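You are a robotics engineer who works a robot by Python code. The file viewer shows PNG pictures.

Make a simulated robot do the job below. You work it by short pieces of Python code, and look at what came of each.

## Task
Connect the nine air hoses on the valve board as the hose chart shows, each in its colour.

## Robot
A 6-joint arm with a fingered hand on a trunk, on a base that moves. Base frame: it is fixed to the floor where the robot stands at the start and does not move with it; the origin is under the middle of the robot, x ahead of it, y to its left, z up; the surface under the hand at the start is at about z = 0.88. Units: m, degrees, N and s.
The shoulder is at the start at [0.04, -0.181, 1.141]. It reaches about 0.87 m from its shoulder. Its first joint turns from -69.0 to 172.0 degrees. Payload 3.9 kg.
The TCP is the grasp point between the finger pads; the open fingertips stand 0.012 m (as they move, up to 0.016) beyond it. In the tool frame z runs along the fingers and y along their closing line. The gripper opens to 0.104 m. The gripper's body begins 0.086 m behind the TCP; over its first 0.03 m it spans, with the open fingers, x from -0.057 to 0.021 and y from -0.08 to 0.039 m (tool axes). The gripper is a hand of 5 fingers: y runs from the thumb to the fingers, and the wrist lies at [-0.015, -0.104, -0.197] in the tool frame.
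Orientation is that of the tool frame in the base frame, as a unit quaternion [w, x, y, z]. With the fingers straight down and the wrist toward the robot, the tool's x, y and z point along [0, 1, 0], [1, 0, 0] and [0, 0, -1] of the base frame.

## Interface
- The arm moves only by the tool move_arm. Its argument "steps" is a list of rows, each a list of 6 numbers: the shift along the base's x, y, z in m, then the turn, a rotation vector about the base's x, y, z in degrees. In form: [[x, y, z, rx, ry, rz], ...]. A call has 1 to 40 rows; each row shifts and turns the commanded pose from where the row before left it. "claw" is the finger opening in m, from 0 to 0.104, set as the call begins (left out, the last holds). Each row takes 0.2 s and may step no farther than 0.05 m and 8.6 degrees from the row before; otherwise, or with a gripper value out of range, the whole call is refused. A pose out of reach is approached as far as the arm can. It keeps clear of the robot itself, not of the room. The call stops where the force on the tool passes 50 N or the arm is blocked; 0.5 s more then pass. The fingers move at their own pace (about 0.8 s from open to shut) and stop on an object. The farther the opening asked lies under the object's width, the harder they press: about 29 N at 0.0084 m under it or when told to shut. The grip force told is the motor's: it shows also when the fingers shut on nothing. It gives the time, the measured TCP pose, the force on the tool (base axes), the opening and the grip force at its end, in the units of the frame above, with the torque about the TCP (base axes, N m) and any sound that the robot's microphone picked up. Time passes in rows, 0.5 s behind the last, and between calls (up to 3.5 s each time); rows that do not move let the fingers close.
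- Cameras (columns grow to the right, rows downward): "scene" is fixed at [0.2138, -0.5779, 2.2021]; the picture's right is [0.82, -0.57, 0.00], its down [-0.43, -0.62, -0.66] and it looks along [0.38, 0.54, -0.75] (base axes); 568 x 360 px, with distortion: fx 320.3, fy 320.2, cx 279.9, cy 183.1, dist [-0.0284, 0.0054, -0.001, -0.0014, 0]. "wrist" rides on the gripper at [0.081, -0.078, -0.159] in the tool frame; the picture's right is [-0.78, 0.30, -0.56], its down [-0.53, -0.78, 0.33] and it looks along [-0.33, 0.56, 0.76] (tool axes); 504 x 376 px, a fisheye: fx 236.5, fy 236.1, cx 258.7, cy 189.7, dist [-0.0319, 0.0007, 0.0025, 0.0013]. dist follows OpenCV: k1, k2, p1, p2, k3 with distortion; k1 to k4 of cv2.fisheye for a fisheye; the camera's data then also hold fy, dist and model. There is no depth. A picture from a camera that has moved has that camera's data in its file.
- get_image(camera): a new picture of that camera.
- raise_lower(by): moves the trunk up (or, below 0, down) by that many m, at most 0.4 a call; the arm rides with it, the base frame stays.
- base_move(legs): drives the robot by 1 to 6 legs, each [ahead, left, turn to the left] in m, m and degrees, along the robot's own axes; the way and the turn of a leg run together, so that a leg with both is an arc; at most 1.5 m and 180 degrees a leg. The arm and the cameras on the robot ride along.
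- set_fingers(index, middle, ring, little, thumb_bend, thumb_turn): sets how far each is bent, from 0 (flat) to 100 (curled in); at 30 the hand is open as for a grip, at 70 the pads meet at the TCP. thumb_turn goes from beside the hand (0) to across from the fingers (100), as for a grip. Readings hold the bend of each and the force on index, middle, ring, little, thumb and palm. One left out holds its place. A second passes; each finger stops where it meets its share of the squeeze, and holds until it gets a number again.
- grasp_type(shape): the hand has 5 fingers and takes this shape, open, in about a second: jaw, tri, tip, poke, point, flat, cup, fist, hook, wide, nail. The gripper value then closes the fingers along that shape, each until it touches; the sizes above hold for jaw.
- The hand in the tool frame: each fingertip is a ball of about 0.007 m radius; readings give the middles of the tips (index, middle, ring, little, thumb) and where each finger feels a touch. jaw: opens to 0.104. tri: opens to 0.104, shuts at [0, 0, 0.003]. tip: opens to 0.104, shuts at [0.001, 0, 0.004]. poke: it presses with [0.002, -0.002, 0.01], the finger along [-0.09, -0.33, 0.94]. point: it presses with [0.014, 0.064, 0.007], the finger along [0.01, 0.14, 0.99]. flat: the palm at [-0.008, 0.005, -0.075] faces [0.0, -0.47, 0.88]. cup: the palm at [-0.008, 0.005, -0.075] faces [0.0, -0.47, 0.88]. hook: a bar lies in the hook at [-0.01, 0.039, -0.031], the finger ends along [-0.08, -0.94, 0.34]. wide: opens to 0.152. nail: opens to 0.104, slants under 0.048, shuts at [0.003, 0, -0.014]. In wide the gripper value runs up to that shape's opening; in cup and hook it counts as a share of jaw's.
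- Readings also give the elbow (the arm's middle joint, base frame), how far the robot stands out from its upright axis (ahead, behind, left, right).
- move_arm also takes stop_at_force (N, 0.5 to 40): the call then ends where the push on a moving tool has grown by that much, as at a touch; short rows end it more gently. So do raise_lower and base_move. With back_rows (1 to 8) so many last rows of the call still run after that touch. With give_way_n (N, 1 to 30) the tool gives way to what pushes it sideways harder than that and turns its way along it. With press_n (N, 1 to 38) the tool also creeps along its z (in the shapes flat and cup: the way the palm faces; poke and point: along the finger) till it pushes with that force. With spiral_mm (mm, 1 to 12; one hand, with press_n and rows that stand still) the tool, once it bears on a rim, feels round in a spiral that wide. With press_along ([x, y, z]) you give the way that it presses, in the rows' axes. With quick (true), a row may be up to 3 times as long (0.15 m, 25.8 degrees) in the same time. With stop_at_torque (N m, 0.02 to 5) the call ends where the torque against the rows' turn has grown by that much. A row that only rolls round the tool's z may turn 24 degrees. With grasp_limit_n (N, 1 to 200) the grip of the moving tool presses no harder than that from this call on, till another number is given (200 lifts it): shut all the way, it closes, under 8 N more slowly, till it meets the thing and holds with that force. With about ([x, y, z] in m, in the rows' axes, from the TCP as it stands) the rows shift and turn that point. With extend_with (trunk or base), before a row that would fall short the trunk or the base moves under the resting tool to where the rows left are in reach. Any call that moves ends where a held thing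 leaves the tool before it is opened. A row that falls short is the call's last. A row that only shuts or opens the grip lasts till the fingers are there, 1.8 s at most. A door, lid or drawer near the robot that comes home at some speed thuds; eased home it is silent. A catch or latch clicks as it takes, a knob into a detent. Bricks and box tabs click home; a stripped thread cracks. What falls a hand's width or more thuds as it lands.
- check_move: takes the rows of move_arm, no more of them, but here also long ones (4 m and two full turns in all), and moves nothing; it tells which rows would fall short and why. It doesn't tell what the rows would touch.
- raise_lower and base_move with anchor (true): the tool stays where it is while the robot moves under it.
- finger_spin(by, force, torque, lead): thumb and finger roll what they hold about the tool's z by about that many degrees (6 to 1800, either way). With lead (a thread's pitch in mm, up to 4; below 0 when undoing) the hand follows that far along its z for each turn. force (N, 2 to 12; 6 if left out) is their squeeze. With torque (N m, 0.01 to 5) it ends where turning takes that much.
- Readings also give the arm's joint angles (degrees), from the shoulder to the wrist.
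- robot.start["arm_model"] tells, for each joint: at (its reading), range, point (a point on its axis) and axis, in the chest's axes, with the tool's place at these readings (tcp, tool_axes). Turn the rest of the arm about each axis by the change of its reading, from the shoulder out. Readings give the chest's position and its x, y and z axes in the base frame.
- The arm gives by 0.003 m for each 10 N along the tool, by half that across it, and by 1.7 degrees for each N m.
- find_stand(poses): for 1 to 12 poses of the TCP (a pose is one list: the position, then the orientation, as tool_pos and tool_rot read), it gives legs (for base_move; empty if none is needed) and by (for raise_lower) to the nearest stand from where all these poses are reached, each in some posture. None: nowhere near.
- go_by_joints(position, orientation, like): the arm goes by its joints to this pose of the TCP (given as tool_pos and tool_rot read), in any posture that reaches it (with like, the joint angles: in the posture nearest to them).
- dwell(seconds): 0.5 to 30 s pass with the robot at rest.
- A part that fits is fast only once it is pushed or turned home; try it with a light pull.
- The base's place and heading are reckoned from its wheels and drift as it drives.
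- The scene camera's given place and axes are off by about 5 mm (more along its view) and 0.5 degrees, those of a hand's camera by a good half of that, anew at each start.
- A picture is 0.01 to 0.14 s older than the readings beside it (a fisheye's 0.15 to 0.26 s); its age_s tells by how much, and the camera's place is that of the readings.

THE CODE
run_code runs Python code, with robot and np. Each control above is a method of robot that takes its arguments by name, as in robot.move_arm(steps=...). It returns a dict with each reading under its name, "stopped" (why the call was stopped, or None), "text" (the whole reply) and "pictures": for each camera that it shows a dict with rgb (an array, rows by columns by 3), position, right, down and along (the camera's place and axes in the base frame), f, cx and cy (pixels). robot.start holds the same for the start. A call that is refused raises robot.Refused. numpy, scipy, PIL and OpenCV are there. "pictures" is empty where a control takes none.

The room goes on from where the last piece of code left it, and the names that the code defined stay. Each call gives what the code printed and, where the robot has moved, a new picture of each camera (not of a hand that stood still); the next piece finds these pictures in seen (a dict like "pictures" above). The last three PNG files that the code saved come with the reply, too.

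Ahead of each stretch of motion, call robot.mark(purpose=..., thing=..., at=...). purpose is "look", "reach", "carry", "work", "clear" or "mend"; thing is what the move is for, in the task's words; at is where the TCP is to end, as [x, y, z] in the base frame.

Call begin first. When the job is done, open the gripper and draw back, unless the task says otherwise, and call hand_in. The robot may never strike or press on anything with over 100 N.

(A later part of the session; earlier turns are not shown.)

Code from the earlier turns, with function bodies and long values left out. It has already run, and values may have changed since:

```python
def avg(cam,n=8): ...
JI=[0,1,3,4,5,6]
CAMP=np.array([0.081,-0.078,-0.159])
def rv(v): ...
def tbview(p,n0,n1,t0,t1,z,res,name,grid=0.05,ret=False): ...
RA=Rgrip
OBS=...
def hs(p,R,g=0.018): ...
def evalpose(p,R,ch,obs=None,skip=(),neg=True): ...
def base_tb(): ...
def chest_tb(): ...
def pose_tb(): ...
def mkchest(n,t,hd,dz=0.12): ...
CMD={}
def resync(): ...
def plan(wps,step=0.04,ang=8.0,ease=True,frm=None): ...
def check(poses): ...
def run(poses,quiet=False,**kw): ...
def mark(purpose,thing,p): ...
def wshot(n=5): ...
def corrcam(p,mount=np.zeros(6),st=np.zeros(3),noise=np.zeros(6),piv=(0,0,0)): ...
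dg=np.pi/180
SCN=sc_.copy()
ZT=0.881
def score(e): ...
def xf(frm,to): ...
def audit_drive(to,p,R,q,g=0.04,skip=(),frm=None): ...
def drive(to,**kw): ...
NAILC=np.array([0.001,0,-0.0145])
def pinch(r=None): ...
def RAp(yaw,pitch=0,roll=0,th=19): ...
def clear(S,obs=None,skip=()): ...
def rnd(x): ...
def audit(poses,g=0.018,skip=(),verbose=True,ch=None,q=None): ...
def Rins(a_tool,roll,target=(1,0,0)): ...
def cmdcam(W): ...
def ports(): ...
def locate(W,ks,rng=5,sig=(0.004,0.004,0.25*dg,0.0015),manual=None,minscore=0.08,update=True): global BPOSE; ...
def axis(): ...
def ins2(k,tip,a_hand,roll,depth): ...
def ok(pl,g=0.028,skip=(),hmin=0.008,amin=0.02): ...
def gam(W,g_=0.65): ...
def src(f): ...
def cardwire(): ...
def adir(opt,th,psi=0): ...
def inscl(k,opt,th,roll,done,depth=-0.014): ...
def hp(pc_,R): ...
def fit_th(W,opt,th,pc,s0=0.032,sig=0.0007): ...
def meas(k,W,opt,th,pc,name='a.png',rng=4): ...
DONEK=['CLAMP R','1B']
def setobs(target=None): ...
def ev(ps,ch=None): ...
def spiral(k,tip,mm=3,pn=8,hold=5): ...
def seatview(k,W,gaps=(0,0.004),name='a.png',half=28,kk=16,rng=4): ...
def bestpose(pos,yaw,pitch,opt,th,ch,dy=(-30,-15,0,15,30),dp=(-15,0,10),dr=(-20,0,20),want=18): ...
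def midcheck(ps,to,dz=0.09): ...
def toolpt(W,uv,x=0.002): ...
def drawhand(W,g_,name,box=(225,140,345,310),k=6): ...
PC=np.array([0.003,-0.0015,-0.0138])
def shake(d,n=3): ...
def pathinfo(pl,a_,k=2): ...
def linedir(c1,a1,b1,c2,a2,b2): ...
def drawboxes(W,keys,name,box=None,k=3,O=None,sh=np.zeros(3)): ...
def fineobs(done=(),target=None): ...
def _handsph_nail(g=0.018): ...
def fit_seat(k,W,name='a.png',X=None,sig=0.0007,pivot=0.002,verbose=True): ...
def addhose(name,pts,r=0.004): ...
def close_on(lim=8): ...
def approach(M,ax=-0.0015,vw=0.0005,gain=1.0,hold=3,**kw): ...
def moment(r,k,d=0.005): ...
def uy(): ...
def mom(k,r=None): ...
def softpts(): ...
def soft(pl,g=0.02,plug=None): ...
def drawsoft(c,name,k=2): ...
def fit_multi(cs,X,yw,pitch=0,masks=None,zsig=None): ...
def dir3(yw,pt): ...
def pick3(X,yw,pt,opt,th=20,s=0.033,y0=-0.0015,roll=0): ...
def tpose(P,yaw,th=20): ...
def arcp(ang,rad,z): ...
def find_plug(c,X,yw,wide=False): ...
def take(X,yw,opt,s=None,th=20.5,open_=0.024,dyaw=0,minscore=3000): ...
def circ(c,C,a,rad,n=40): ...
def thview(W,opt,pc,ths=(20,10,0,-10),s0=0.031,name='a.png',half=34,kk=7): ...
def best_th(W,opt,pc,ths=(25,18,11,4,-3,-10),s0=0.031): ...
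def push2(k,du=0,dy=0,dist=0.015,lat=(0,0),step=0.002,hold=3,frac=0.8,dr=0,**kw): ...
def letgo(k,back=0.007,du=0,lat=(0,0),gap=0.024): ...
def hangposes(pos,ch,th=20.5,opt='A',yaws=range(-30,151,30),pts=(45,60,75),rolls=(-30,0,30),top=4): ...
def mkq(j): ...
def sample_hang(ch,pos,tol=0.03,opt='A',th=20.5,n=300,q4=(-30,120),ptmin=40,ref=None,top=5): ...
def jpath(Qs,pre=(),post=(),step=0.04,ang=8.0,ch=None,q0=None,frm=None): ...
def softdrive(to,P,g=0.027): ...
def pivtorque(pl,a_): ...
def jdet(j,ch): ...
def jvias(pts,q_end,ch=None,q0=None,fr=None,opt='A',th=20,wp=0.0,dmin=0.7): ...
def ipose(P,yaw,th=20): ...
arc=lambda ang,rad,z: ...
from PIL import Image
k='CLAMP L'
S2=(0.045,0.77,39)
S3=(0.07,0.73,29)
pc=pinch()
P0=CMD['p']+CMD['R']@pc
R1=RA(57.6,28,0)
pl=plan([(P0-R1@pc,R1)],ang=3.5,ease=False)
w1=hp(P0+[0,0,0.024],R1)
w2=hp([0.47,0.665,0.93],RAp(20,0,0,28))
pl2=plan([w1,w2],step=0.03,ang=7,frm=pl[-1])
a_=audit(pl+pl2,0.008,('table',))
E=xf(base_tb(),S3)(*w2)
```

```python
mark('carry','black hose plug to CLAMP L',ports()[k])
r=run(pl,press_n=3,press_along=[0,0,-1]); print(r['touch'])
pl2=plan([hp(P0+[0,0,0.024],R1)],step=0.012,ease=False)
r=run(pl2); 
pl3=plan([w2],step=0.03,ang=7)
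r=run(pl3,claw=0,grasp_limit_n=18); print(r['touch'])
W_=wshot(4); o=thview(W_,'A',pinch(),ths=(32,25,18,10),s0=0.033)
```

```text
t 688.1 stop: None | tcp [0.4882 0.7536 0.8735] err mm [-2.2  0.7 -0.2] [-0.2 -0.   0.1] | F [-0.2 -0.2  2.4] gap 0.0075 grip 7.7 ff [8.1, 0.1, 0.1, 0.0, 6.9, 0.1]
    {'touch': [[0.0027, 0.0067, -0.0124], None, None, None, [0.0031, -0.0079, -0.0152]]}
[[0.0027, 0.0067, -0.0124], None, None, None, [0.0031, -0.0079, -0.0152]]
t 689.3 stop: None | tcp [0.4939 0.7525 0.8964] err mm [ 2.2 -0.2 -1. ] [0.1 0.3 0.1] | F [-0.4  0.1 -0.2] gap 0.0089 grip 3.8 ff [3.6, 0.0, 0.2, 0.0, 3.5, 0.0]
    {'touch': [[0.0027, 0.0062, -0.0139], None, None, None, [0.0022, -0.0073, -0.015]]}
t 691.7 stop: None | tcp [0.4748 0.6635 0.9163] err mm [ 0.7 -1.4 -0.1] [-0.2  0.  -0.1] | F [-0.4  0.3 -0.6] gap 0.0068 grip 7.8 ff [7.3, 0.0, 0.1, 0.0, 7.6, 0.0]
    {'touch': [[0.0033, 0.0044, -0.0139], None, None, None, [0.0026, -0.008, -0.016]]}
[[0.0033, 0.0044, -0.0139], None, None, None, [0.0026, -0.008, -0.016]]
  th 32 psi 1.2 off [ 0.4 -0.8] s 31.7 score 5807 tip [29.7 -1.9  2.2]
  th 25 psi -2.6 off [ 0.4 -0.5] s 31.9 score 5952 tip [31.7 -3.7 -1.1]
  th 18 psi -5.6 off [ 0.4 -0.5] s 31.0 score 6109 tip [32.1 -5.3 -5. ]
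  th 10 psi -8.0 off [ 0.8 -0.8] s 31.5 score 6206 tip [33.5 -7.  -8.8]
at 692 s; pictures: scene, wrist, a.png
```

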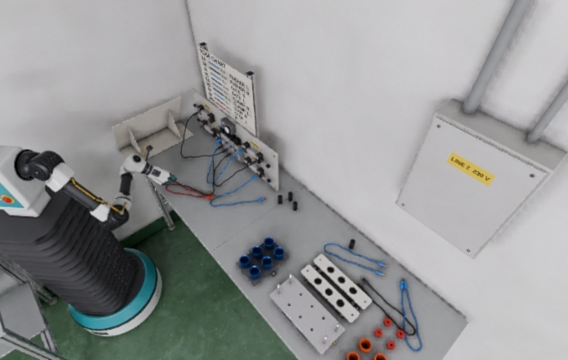

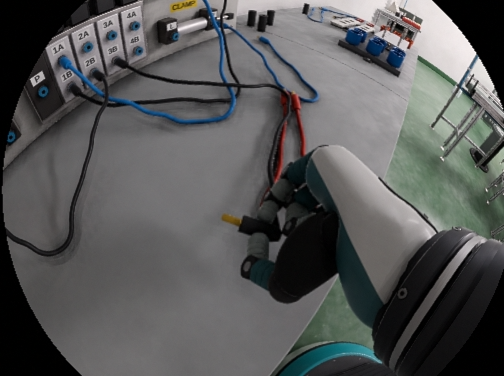

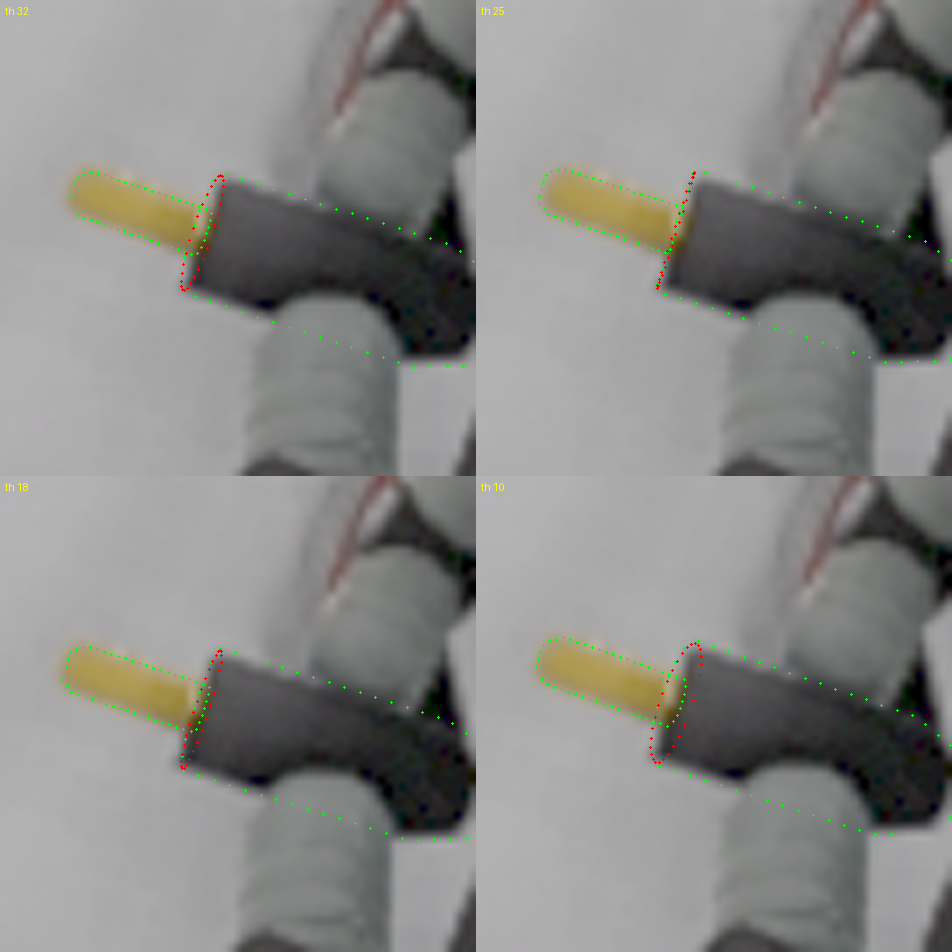

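```python
r=drive(S3); print(r['touch'])
W_=wshot(4); c=locate(W_,['CLAMP L','4B','4A','3A','2A'],rng=12,sig=(0.01,0.01,0.6*dg,0.0015))
Image.fromarray(np.clip(W_['rgb'],0,255).astype(np.uint8)).resize((1008,752),Image.LANCZOS).save('b.png')
o=thview(W_,'A',pinch(),ths=(25,18,10,2),s0=0.032)
```

```text
t 693.9 stop: None | tcp [0.5935 0.438  0.9161] err mm None None | F [-0.3  0.   0.3] gap 0.0067 grip 8.0 ff [7.4, 0.0, 0.1, 0.0, 7.6, 0.0]
    {'touch': [[0.0037, 0.005, -0.0137], None, None, None, [0.0034, -0.0077, -0.0147]]}
base [ 0.07    0.7229 28.5   ]
[[0.0037, 0.005, -0.0137], None, None, None, [0.0034, -0.0077, -0.0147]]
board [ 0.8142  0.637   0.3593 -0.0015] shift mm [-2.7 -4.8 -1.4] res px {'CLAMP L': 0.2, '4B': 0.1}
  th 25 psi -4.0 off [ 0.2 -0.6] s 30.1 score 5965 tip [30.7 -4.  -1.3]
  th 18 psi -5.9 off [ 0.3 -0.9] s 30.1 score 6125 tip [31.9 -5.4 -4.7]
  th 10 psi -9.2 off [ 0.7 -0.8] s 30.7 score 6020 tip [33.2 -7.1 -8.3]
  th 2 psi -11.7 off [ 0.5 -1.1] s 31.8 score 5765 tip [ 34.4  -8.9 -12.6]
at 694 s; pictures: scene, wrist, b.png, a.png
```

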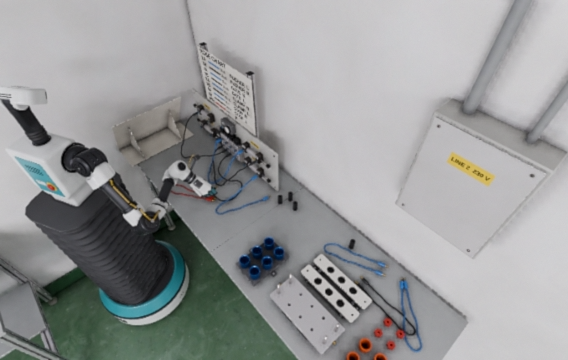

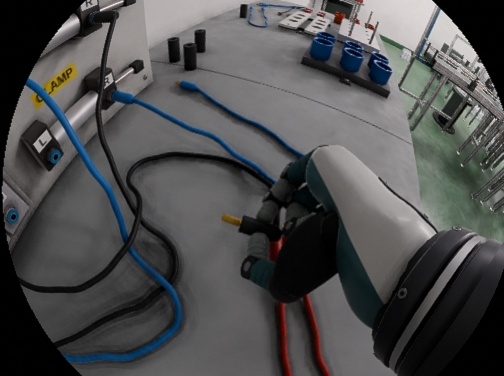

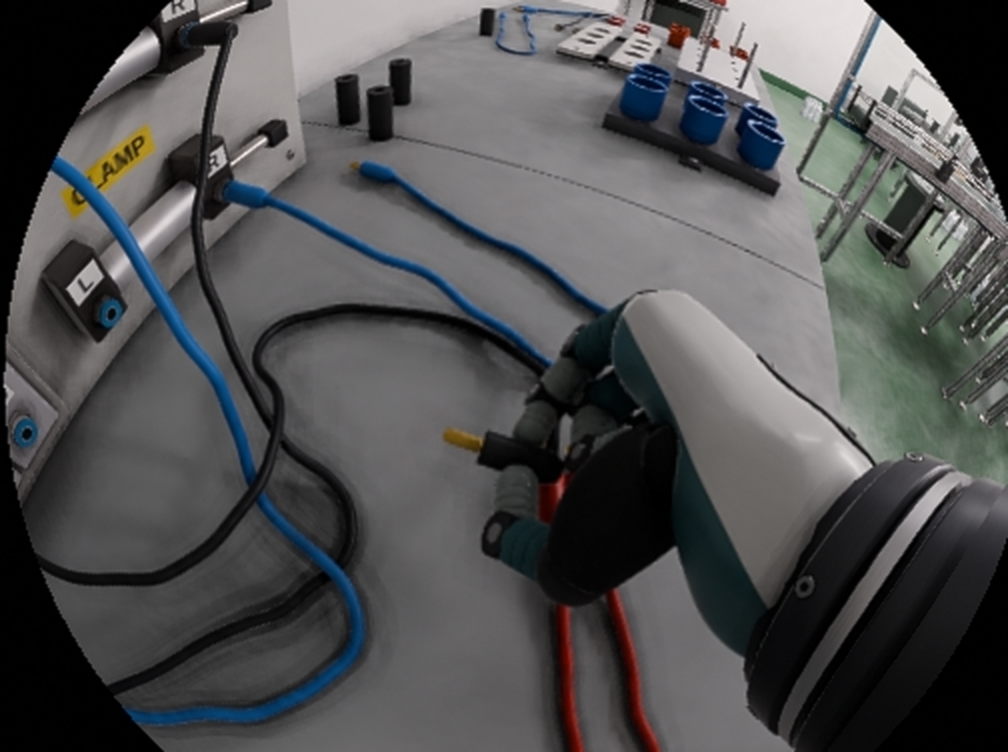

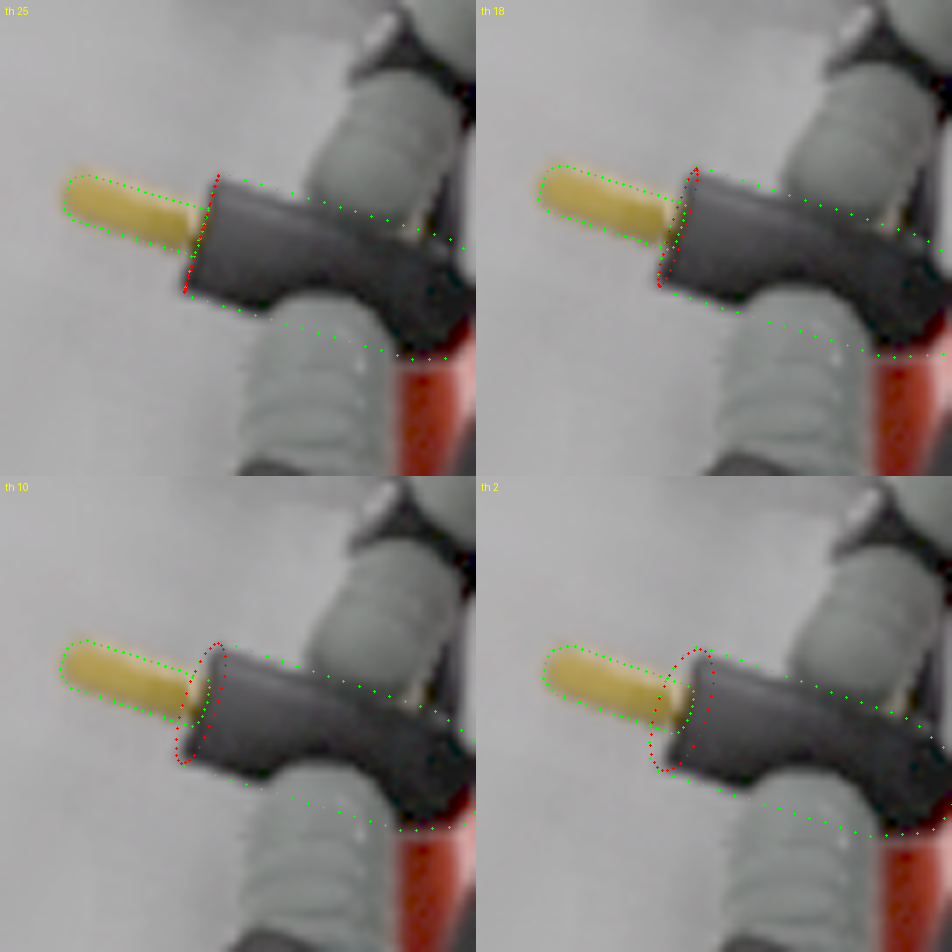

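```python
setobs(k)
tip,a=fit_th(W_,'A',21,pinch())
for ro in (48,52,55):
    for d in (-0.008,0.004,0.015):
        p,R=ins2(k,tip,a,ro,d); print(ro,d,rnd(clear(hs(p,R,0.010))),end=' | ')
    print()
ro=51
E=ins2(k,tip,a,ro,-0.010)
w=[hp([0.65,0.45,0.955],RAp(3,0,30,21)),(E[0]+[-0.055,-0.012,0.012],Rins(a,50,axis())),(E[0]+[-0.02,-0.003,0.002],E[1]),E]
pl=plan(w,step=0.025,ang=7)
print(ok(pl,0.010,skip=('fit CLAMP L',),hmin=0.003)); soft(pl,0.010,plug=a)
tbview(gam(cmdcam(W_),0.7),0.52,0.84,0.22,0.66,ZT+0.005,0.0005,'b.png',grid=0.04)
```

```text
th 21 psi -4.8 off [ 0.4 -0.8] s 30.2 score 5889 tip [31.4 -4.7 -3.1]
48 -0.008 (0.012, 'hose PUSHER L', 7) | 48 0.004 (0.008, 'hose PUSHER L', 18) | 48 0.015 (0.004, 'hose PUSHER L', 18) | 
52 -0.008 (0.013, 'cap PUSHER R', 20) | 52 0.004 (0.005, 'cap PUSHER R', 20) | 52 0.015 (0.001, 'cap PUSHER R', 20) | 
55 -0.008 (0.01, 'cap PUSHER R', 20) | 55 0.004 (0.001, 'cap PUSHER R', 20) | 55 0.015 (-0.005, 'cap PUSHER R', 20) | 
rows 11 ikerr 0.000 jump 15 margin (14, 3, [-25, 74, 114, 42, -74, 158]) arm (0.036, 'hose PUSHER R', 6, 10) hand (0.016, 'hose PUSHER L', 7, 10) end [26, 46, 65, 51, -81, 118]
True
soft {'PUSHER L': (0.007, 9, 6), 'PUSHER R': (-0.01, 9, 15), 'CLAMP R': (0.027, 7, 2)}
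at 694 s; pictures: scene, wrist, b.png
```

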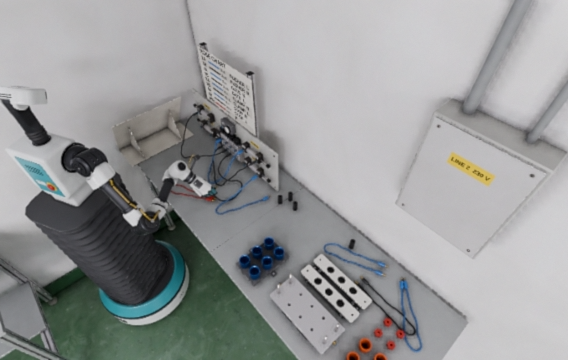

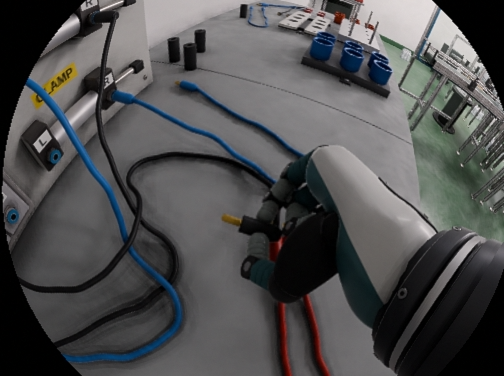

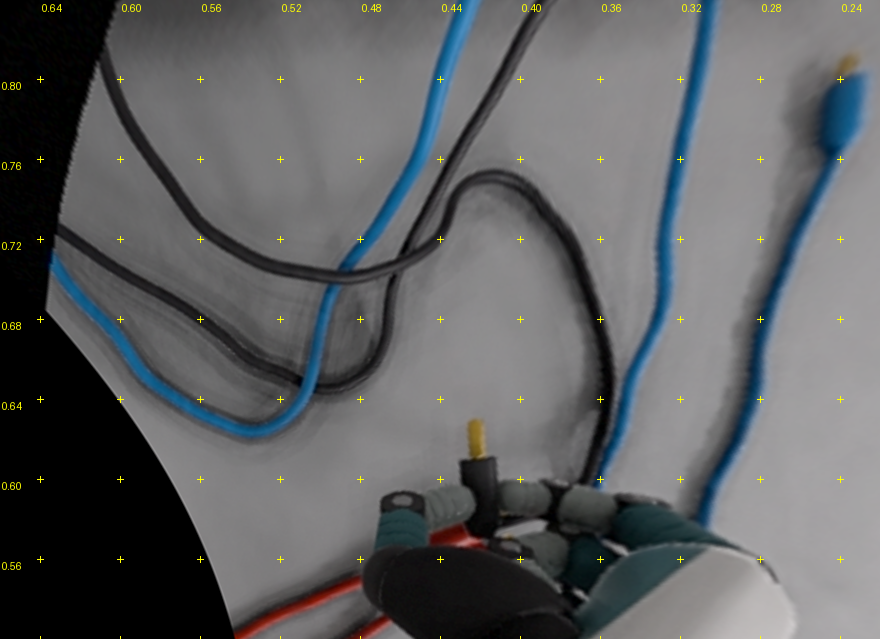

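```python
ro=50
E=ins2(k,tip,a,ro,-0.010)
w=[hp([0.65,0.45,0.957],RAp(3,0,28,21)),(E[0]+[-0.055,-0.010,0.016],Rins(a,48,axis())),(E[0]+[-0.02,-0.002,0.004],E[1]),E]
pl=plan(w,step=0.025,ang=7)
if ok(pl,0.010,skip=('fit CLAMP L',),hmin=0.003):
    mark('carry','black hose plug to CLAMP L',E[0])
    r=run(pl,hold=1); print(r['touch'])
    W_=wshot(4); c=locate(W_,['CLAMP L','4B'],rng=5); M=meas(k,W_,'A',20,pinch())
```

```text
rows 11 ikerr 0.000 jump 14 margin (18, 3, [-21, 70, 114, 40, -78, 154]) arm (0.038, 'hose PUSHER R', 6, 10) hand (0.014, 'hose PUSHER L', 7, 10) end [26, 46, 65, 49, -82, 119]
t 696.8 stop: None | tcp [0.7777 0.4765 0.928 ] err mm [0.6 1.5 1.3] [-0.2 -0.2 -0. ] | F [-0.3 -0.8  1.1] gap 0.0058 grip 17.1 ff [12.9, 0.0, 0.0, 0.0, 12.9, 0.1]
    {'touch': [[0.0032, 0.0054, -0.0137], None, None, None, [0.002, -0.0087, -0.0146]]}
[[0.0032, 0.0054, -0.0137], None, None, None, [0.002, -0.0087, -0.0146]]
board [ 0.8151  0.6383 -0.0064 -0.0016] shift mm [ 0.9  1.3 -0.1] res px {'CLAMP L': 0.3, '4B': 0.4}
  th 20 psi -3.4 off [ 0.5 -0.4] s 31.6 score 6240 tip [32.  -3.9 -2.9]
  collar 0.19 shift [-0.2  0.  -0. ] | tip-mouth ax -8.9 lat -1.3 view -0.7 l [0.   0.89 0.46] v [ 0.    0.46 -0.89] plug dir [ 1.    -0.022 -0.007]
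at 697 s; pictures: scene, wrist, a.png
```

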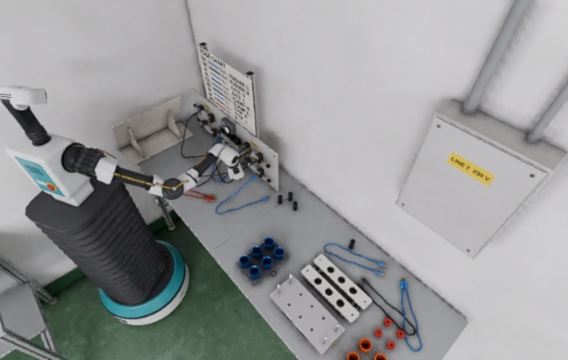

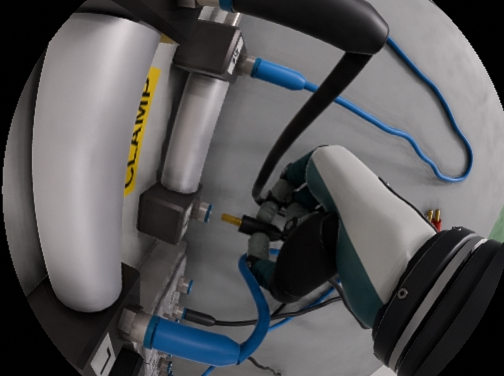

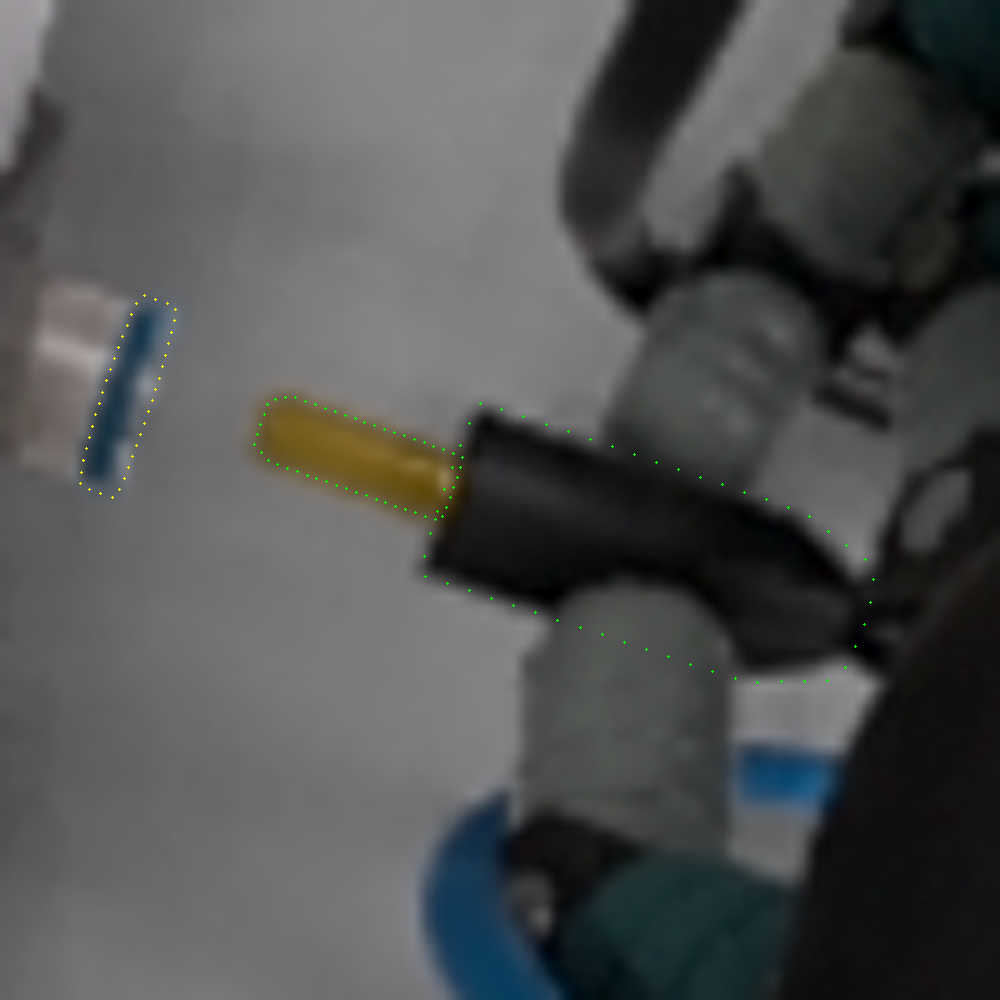

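```python
mark('work','push black hose plug into CLAMP L',ins2(k,M['tip'],M['a'],ro,0.015)[0])
r=approach(M,ax=-0.001,hold=1,grasp_limit_n=24,claw=0)
r=spiral(k,M['tip'],mm=3); mom(k)
W_=wshot(4); M2=meas(k,W_,'A',20,pinch())
print(rnd(clear(hs(CMD['p'],CMD['R'],0.008),skip=('fit CLAMP L',))))
```

```text
t 697.6 stop: None | tcp [0.7839 0.4769 0.9284] err mm [-1.2  0.3  1.9] [0.  0.1 0.2] | F [-1.8 -1.4  2.4] gap 0.0052 grip 25.0 ff [22.1, 0.0, 0.1, 0.0, 22.0, 0.1]
    {'touch': [[0.003, 0.0052, -0.0141], None, None, None, [0.0032, -0.0079, -0.0143]]}
t 702.8 stop: stopped in row 5: it sank and bears again, or is held from two sides; the commanded pose is now the measured o | tcp [0.7946 0.4765 0.9272] err mm [ 9.9 -0.2  0.1] [ 0.6 -0.  -0.3] | F [-3.9  0.   2.3] gap 0.0051 grip 23.7 ff [22.1, 0.0, 0.0, 0.1, 23.4, 0.0]
    {'mean force': [-3.79, -1.75, 1.86], 'touch': [[0.0032, 0.0044, -0.0133], None, None, None, [0.0021, -0.0083, -0.0143]], 'the tool went since the first touch': [0.0051, -0.0005, 0.0008]}
depth [-1.5  0.4  0.1] -> [ 8.3 -0.1  0.2] [0.0039, 0.0085, -0.0137] [0.0008, -0.0132, -0.0152]
  M u 0.048 y 0.080 | F ax -4.0 u -2.2 y -0.7 idx [0.0039, 0.0085, -0.0137] thb [0.0008, -0.0132, -0.0152]
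  th 20 psi -6.5 off [ 0.2 -0.1] s 31.3 score 4051 tip [31.8 -5.6 -2.9]
  collar 0.17 shift [-0.7  1.7  0.9] | tip-mouth ax 9.0 lat -0.3 view -0.8 l [0.   0.88 0.48] v [ 0.    0.48 -0.88] plug dir [0.999 0.029 0.043]
(0.007, 'cap PUSHER R', 20)
at 703 s; pictures: scene, wrist, a.png
```

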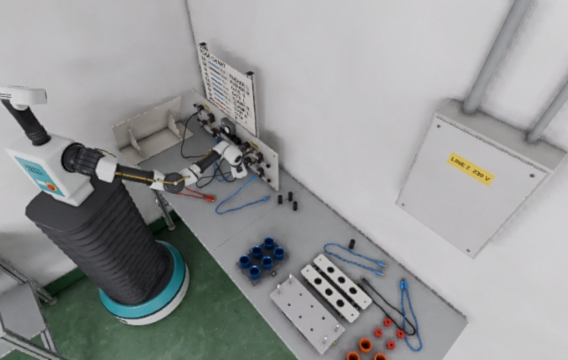

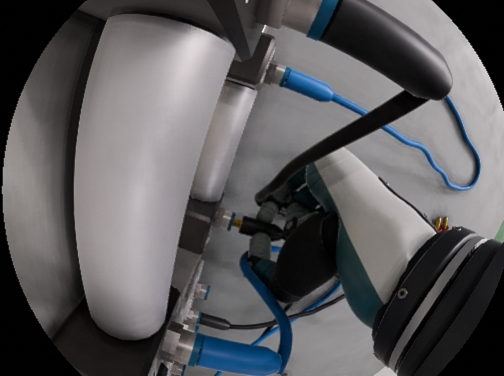

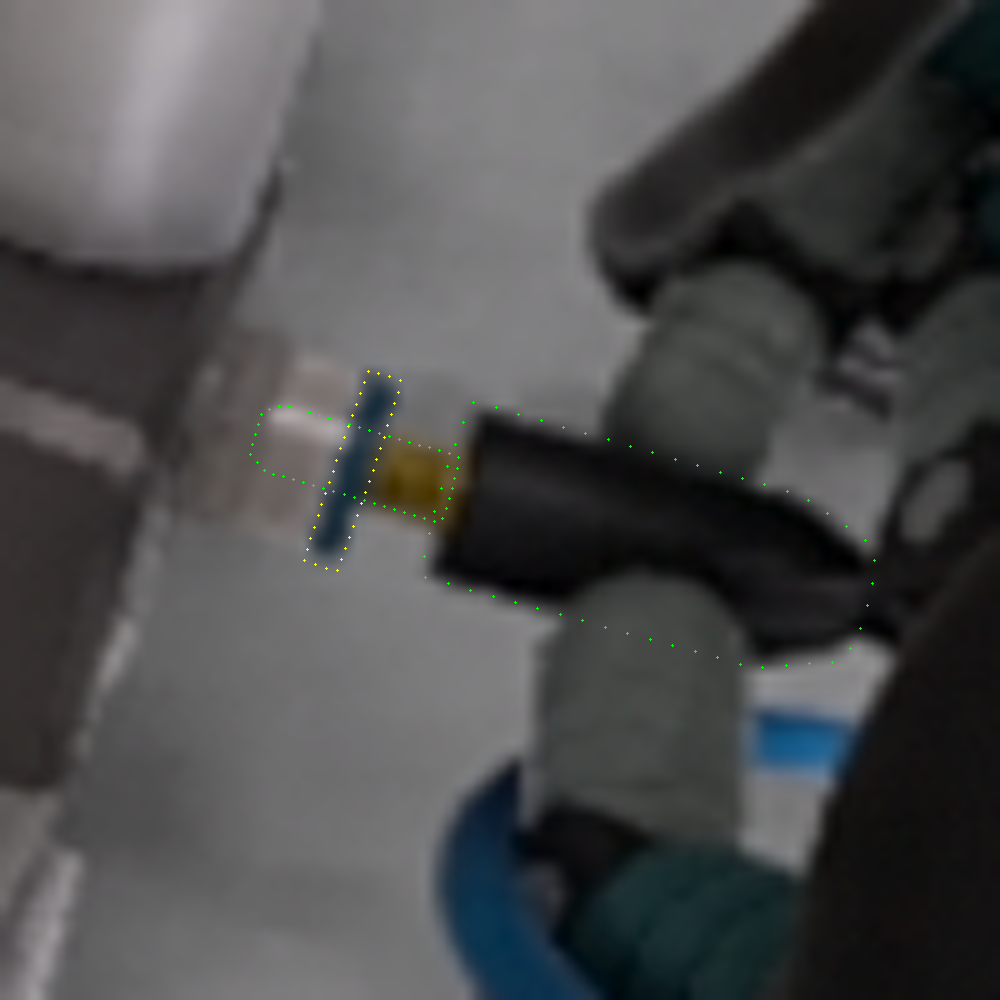

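```python
def push_end(du,dy,dist,lat=(0,0),dr=0):
    u_,y_=uy(); pc=pinch(); P0=CMD['p']+CMD['R']@pc; Z=rv(axis()*dr); R=Z@rv(u_*du+y_*dy)@CMD['R']
    return P0+axis()*dist+Z@(u_*lat[0]+y_*lat[1])-R@pc,R
print(uy())
for du,dy,dr in ((9,4,0),(9,5,0),(9,7,0),(9,5,-3),(9,5,3),(6,5,0),(0,0,0),(0,5,0)):
    P=push_end(du,dy,0.015,(-0.0015,-0.003),dr); H=hs(*P,0.008)
    print(du,dy,dr,rnd(clear(H[20:21],skip=('fit CLAMP L',))),rnd(clear(H[:20],skip=('fit CLAMP L',))),(P[0]+P[1]@CAMP).round(3))
print(H[20:], {k_:v for k_,v in OBS.items() if 'PUSHER' in k_})
```

```text
(array([ 8.82136595e-05,  7.91269459e-01, -6.11467608e-01]), array([-6.81686806e-05, -6.11467604e-01, -7.91269464e-01]))
9 4 0 (0.004, 'board', 0) (0.0, 'hose PUSHER L', 18) [0.835 0.379 1.097]
9 5 0 (0.005, 'cap PUSHER R', 0) (-0.001, 'hose PUSHER L', 18) [0.833 0.379 1.098]
9 7 0 (0.006, 'cap PUSHER R', 0) (-0.002, 'hose PUSHER L', 18) [0.827 0.379 1.098]
9 5 -3 (0.007, 'board', 0) (-0.006, 'hose PUSHER L', 18) [0.833 0.388 1.102]
9 5 3 (-0.001, 'cap PUSHER R', 0) (0.005, 'hose PUSHER L', 18) [0.833 0.371 1.093]
6 5 0 (0.006, 'cap PUSHER R', 0) (0.001, 'hose PUSHER L', 18) [0.829 0.38  1.099]
0 0 0 (0.003, 'board', 0) (0.007, 'hose PUSHER L', 18) [0.836 0.384 1.099]
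0 5 0 (0.01, 'cap PUSHER R', 0) (0.005, 'hose PUSHER L', 18) [0.821 0.382 1.101]
[[0.81941237 0.37762917 1.10924353 0.022     ]] {'fit PUSHER L': (array([0.82366245, 0.46562448, 1.04700165]), array([0.008 , 0.0065, 0.0065]), array([[1., 0., 0.],
       [0., 1., 0.],
       [0., 0., 1.]])), 'plug PUSHER L': (array([0.79916245, 0.46562448, 1.04700165]), array([0.0165, 0.0065, 0.0065]), array([[1., 0., 0.],
       [0., 1., 0.],
       [0., 0., 1.]])), 'hose PUSHER L': (array([0.76916245, 0.46562448, 1.04250165]), array([0.0135, 0.003 , 0.0075]), array([[1., 0., 0.],
       [0., 1., 0.],
       [0., 0., 1.]])), 'cap PUSHER L': (array([0.84816245, 0.46562448, 1.05550165]), array([0.0175, 0.014 , 0.0245]), array([[1., 0., 0.],
       [0., 1., 0.],
       [0., 0., 1.]])), 'fit PUSHER R': (array([0.82434997, 0.35599284, 1.04700165]), array([0.008 , 0.0065, 0.0065]), array([[1., 0., 0.],
       [0., 1., 0.],
       [0., 0., 1.]])), 'plug PUSHER R': (array([0.79984997, 0.35599284, 1.04700165]), array([0.0165, 0.0065, 0.0065]), array([[1., 0., 0.],
       [0., 1., 0.],
       [0., 0., 1.]])), 'hose PUSHER R': (array([0.76984997, 0.35599284, 1.04250165]), array([0.0135, 0.003 , 0.0075]), array([[1., 0., 0.],
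       [0., 1., 0.],
       [0., 0., 1.]])), 'cap PUSHER R': (array([0.84884997, 0.35599284, 1.05550165]), array([0.0175, 0.014 , 0.0245]), array([[1., 0., 0.],
       [0., 1., 0.],
       [0., 0., 1.]])), 'tube PUSHER': (array([0.84733123, 0.41080866, 1.05550165]), array([0.01266877, 0.05481582, 0.0135    ]), array([[1., 0., 0.],
       [0., 1., 0.],
       [0., 0., 1.]]))}
at 703 s; pictures: none, as the robot has not moved
```

```python
r=push2(k,8,5,0.016,lat=(-0.0015,-0.003),claw=0,grasp_limit_n=28)
W_=wshot(4); W_['meas']=pose_tb(); seatview(k,W_)
```

```text
t 705.1 stop: None | tcp [0.8054 0.4768 0.9291] err mm [-6.1  0.1 -1.2] [0. 0. 0.] | F [-18.1   1.6   0.8] gap 0.0041 grip 28.3 ff [26.6, 0.0, 0.1, 0.0, 26.8, 0.0]
    {'mean force': [-18.25, 0.2, -0.07], 'touch': [[0.0025, 0.0049, -0.0133], None, None, None, [0.0009, -0.0069, -0.0141]], 'heard': 'snap'}
  M u 0.053 y -0.059 | F ax -18.1 u 1.8 y -1.2 idx [0.0045, 0.0083, -0.0122] thb [-0.0031, -0.0124, -0.0163]
at 705 s; pictures: scene, wrist, a.png
```

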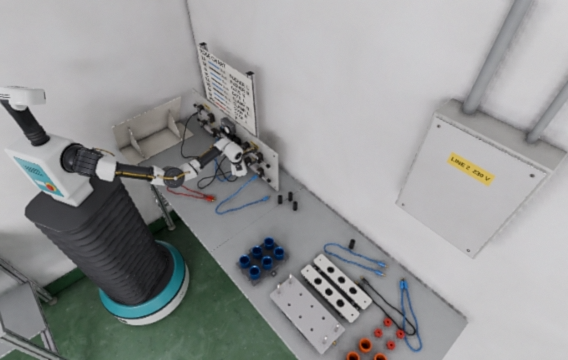

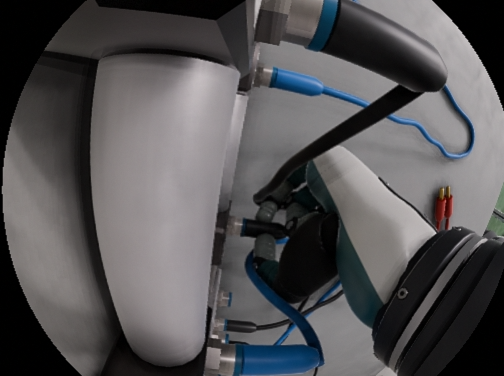

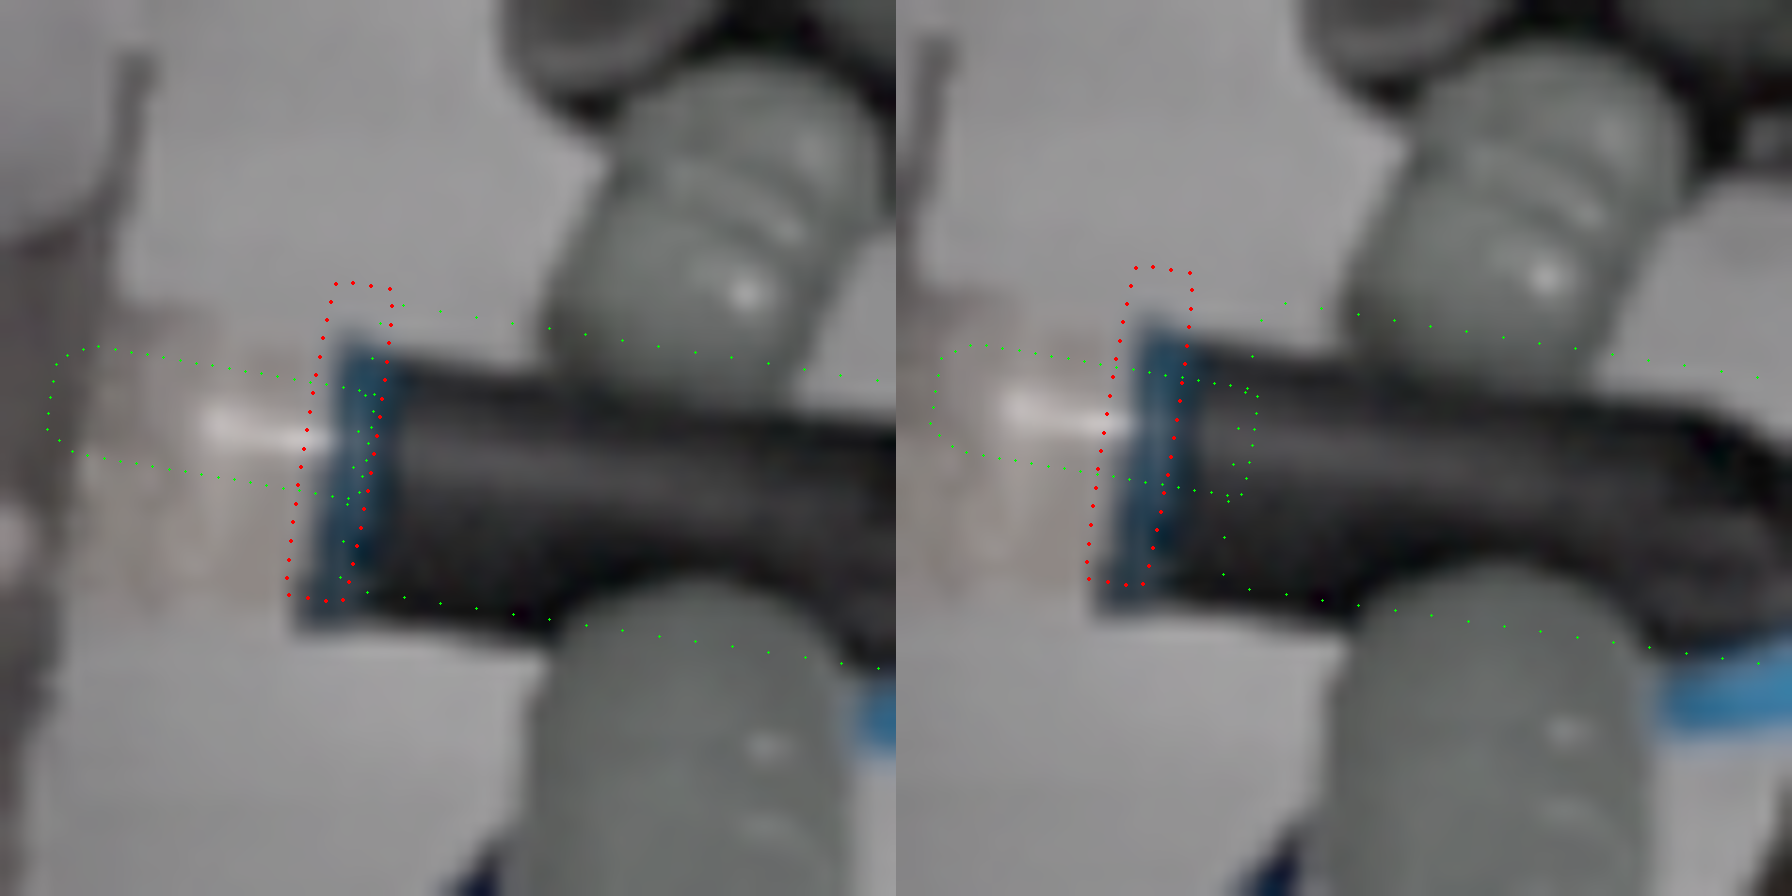

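```python
r=letgo(k,0.008,5,lat=(0.0005,0.003),gap=0.023); resync()
p0,R0=CMD['p'].copy(),CMD['R']
w=[(p0-R0[:,2]*0.02+[-0.008,0,0],R0),(p0-R0[:,2]*0.045+[-0.05,0,0.0],R0),(p0+[-0.13,-0.03,0.06],RAp(0,0,35,21))]
pl=plan(w,step=0.025)
print(ok(pl,0.023,skip=('plug CLAMP L','hose CLAMP L','fit CLAMP L'),hmin=0.0)); soft(pl,0.023)
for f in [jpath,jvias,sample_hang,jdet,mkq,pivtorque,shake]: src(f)
```

```text
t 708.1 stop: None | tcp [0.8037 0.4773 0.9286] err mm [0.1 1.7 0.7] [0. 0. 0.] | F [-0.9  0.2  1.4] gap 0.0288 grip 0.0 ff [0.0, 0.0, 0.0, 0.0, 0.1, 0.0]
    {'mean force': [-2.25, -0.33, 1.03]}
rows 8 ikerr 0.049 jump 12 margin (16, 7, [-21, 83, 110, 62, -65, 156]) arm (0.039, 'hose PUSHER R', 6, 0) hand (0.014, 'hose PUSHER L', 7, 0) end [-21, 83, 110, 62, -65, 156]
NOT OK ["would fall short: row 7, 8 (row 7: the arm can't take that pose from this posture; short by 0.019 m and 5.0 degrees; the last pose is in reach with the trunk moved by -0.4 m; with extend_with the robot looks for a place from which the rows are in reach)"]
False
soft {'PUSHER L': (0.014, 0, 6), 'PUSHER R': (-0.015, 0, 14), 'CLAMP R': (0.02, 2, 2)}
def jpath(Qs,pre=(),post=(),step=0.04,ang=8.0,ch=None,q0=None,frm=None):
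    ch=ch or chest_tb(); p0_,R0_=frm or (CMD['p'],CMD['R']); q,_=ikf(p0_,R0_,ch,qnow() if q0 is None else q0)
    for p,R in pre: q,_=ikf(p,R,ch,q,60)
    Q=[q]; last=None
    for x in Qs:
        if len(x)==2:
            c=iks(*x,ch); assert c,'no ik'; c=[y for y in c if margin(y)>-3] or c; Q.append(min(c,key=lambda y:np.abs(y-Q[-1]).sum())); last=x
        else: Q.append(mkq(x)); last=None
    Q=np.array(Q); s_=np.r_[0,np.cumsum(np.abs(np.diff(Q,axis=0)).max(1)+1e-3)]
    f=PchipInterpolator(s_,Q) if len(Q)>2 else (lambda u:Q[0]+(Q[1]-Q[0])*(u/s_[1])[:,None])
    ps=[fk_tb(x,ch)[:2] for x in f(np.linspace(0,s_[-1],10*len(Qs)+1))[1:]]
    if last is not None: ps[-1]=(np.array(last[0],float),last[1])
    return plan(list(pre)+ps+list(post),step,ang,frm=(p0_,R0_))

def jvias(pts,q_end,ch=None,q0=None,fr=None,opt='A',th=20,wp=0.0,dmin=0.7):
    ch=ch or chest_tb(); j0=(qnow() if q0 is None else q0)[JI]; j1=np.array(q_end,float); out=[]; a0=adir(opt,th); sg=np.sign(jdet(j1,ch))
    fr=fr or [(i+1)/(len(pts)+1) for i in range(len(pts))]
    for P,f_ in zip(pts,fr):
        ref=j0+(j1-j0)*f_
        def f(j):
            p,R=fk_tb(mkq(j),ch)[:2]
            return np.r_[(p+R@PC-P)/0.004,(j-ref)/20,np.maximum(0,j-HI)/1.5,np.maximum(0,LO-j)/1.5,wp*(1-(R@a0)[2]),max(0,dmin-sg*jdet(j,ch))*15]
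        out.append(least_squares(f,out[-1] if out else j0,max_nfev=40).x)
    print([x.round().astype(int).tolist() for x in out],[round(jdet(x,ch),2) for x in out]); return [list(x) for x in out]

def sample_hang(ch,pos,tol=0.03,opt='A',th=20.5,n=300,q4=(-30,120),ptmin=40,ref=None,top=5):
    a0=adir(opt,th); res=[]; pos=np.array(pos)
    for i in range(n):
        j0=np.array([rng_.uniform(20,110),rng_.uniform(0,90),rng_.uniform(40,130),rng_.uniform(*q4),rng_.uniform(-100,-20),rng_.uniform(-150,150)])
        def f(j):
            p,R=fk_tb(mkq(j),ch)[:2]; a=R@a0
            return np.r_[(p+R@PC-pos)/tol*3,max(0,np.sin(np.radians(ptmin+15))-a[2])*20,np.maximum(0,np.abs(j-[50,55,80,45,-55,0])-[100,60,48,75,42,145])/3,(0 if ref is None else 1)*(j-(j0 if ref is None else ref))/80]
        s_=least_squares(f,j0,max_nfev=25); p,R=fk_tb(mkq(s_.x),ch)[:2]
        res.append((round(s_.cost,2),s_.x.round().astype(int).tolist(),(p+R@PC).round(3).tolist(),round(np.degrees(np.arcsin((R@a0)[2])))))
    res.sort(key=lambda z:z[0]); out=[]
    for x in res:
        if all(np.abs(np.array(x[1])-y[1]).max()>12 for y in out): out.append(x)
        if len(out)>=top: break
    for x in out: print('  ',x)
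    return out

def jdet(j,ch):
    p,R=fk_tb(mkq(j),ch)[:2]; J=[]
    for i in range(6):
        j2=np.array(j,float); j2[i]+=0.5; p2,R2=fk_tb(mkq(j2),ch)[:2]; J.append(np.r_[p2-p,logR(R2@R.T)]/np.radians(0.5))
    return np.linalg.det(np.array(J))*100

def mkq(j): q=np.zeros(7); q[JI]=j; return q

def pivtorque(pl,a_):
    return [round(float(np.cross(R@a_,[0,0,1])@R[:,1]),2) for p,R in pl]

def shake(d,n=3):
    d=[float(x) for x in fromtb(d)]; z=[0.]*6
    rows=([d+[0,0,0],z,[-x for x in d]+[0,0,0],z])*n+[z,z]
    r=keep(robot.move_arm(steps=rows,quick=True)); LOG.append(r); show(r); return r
at 708 s; pictures: scene, wrist
```

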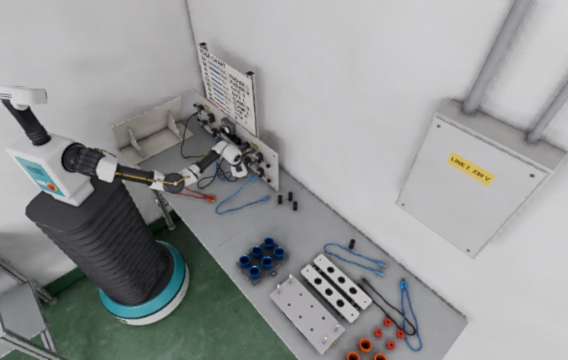

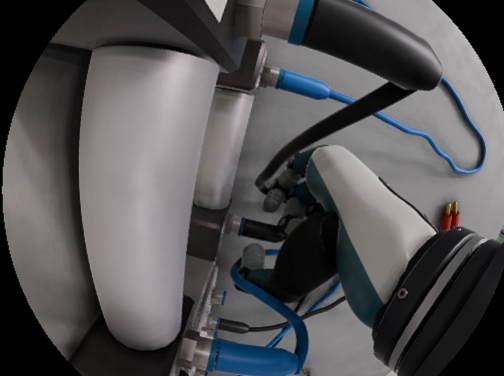

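```python
S=avg('scene',8); sc_=corrcam(S,SCN)
tbview(gam(sc_,0.9),0.36,1.08,-0.95,0.30,ZT+0.005,0.001,'a.png',grid=0.1)
tbview(gam(sc_,0.9),0.66,1.04,-0.80,-0.10,ZT+0.005,0.0005,'b.png',grid=0.05)
print({k_:(np.round(v[0],3).tolist(),np.round(v[1],3).tolist()) for k_,v in OBS.items() if k_.split(' ')[0] not in('fit','plug','hose','cap','tube')})
```

```text
{'table': ([0.691, 0.167, 0.861], [0.309, 0.958, 0.02]), 'board': ([0.875, 0.647, 1.016], [0.015, 0.404, 0.135]), 'chart': ([0.893, 0.645, 1.325], [0.028, 0.235, 0.175]), 'wallB': ([1.1, 0.0, 1.5], [0.1, 2.0, 1.5]), 'wallL': ([0.0, 1.22, 1.5], [2.0, 0.08, 1.5]), 'cups': ([0.555, -0.02, 0.908], [0.105, 0.08, 0.031]), 'plate': ([0.535, -0.32, 0.926], [0.075, 0.16, 0.049]), 'bars': ([0.705, -0.322, 0.896], [0.075, 0.152, 0.019]), 'orange': ([0.555, -0.595, 0.904], [0.095, 0.075, 0.027]), 'knobs': ([0.72, -0.598, 0.889], [0.05, 0.052, 0.012]), 'cardface': ([0.556, 1.063, 1.013], [0.002, 0.207, 0.152]), 'cardfoot': ([0.556, 1.044, 0.883], [0.094, 0.207, 0.002]), 'cardrib': ([0.449, 1.025, 0.931], [0.062, 0.005, 0.05]), 'sp3': ([0.852, 0.102, 0.907], [0.011, 0.011, 0.026]), 'sp4': ([0.9, -0.24, 0.907], [0.011, 0.011, 0.026]), 'sp1': ([0.875, 0.162, 0.907], [0.011, 0.011, 0.026]), 'sp2': ([0.818, 0.183, 0.907], [0.011, 0.011, 0.026]), 'cardrib2': ([0.663, 1.025, 0.931], [0.062, 0.005, 0.05]), 'valves': ([0.845, 0.639, 0.97], [0.015, 0.113, 0.055]), 'sol': ([0.847, 0.615, 1.044], [0.013, 0.084, 0.019]), 'reg': ([0.845, 0.625, 1.106], [0.015, 0.044, 0.026]), 'gauge': ([0.839, 0.607, 1.106], [0.021, 0.018, 0.018])}
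at 708 s; pictures: a.png, b.png
```

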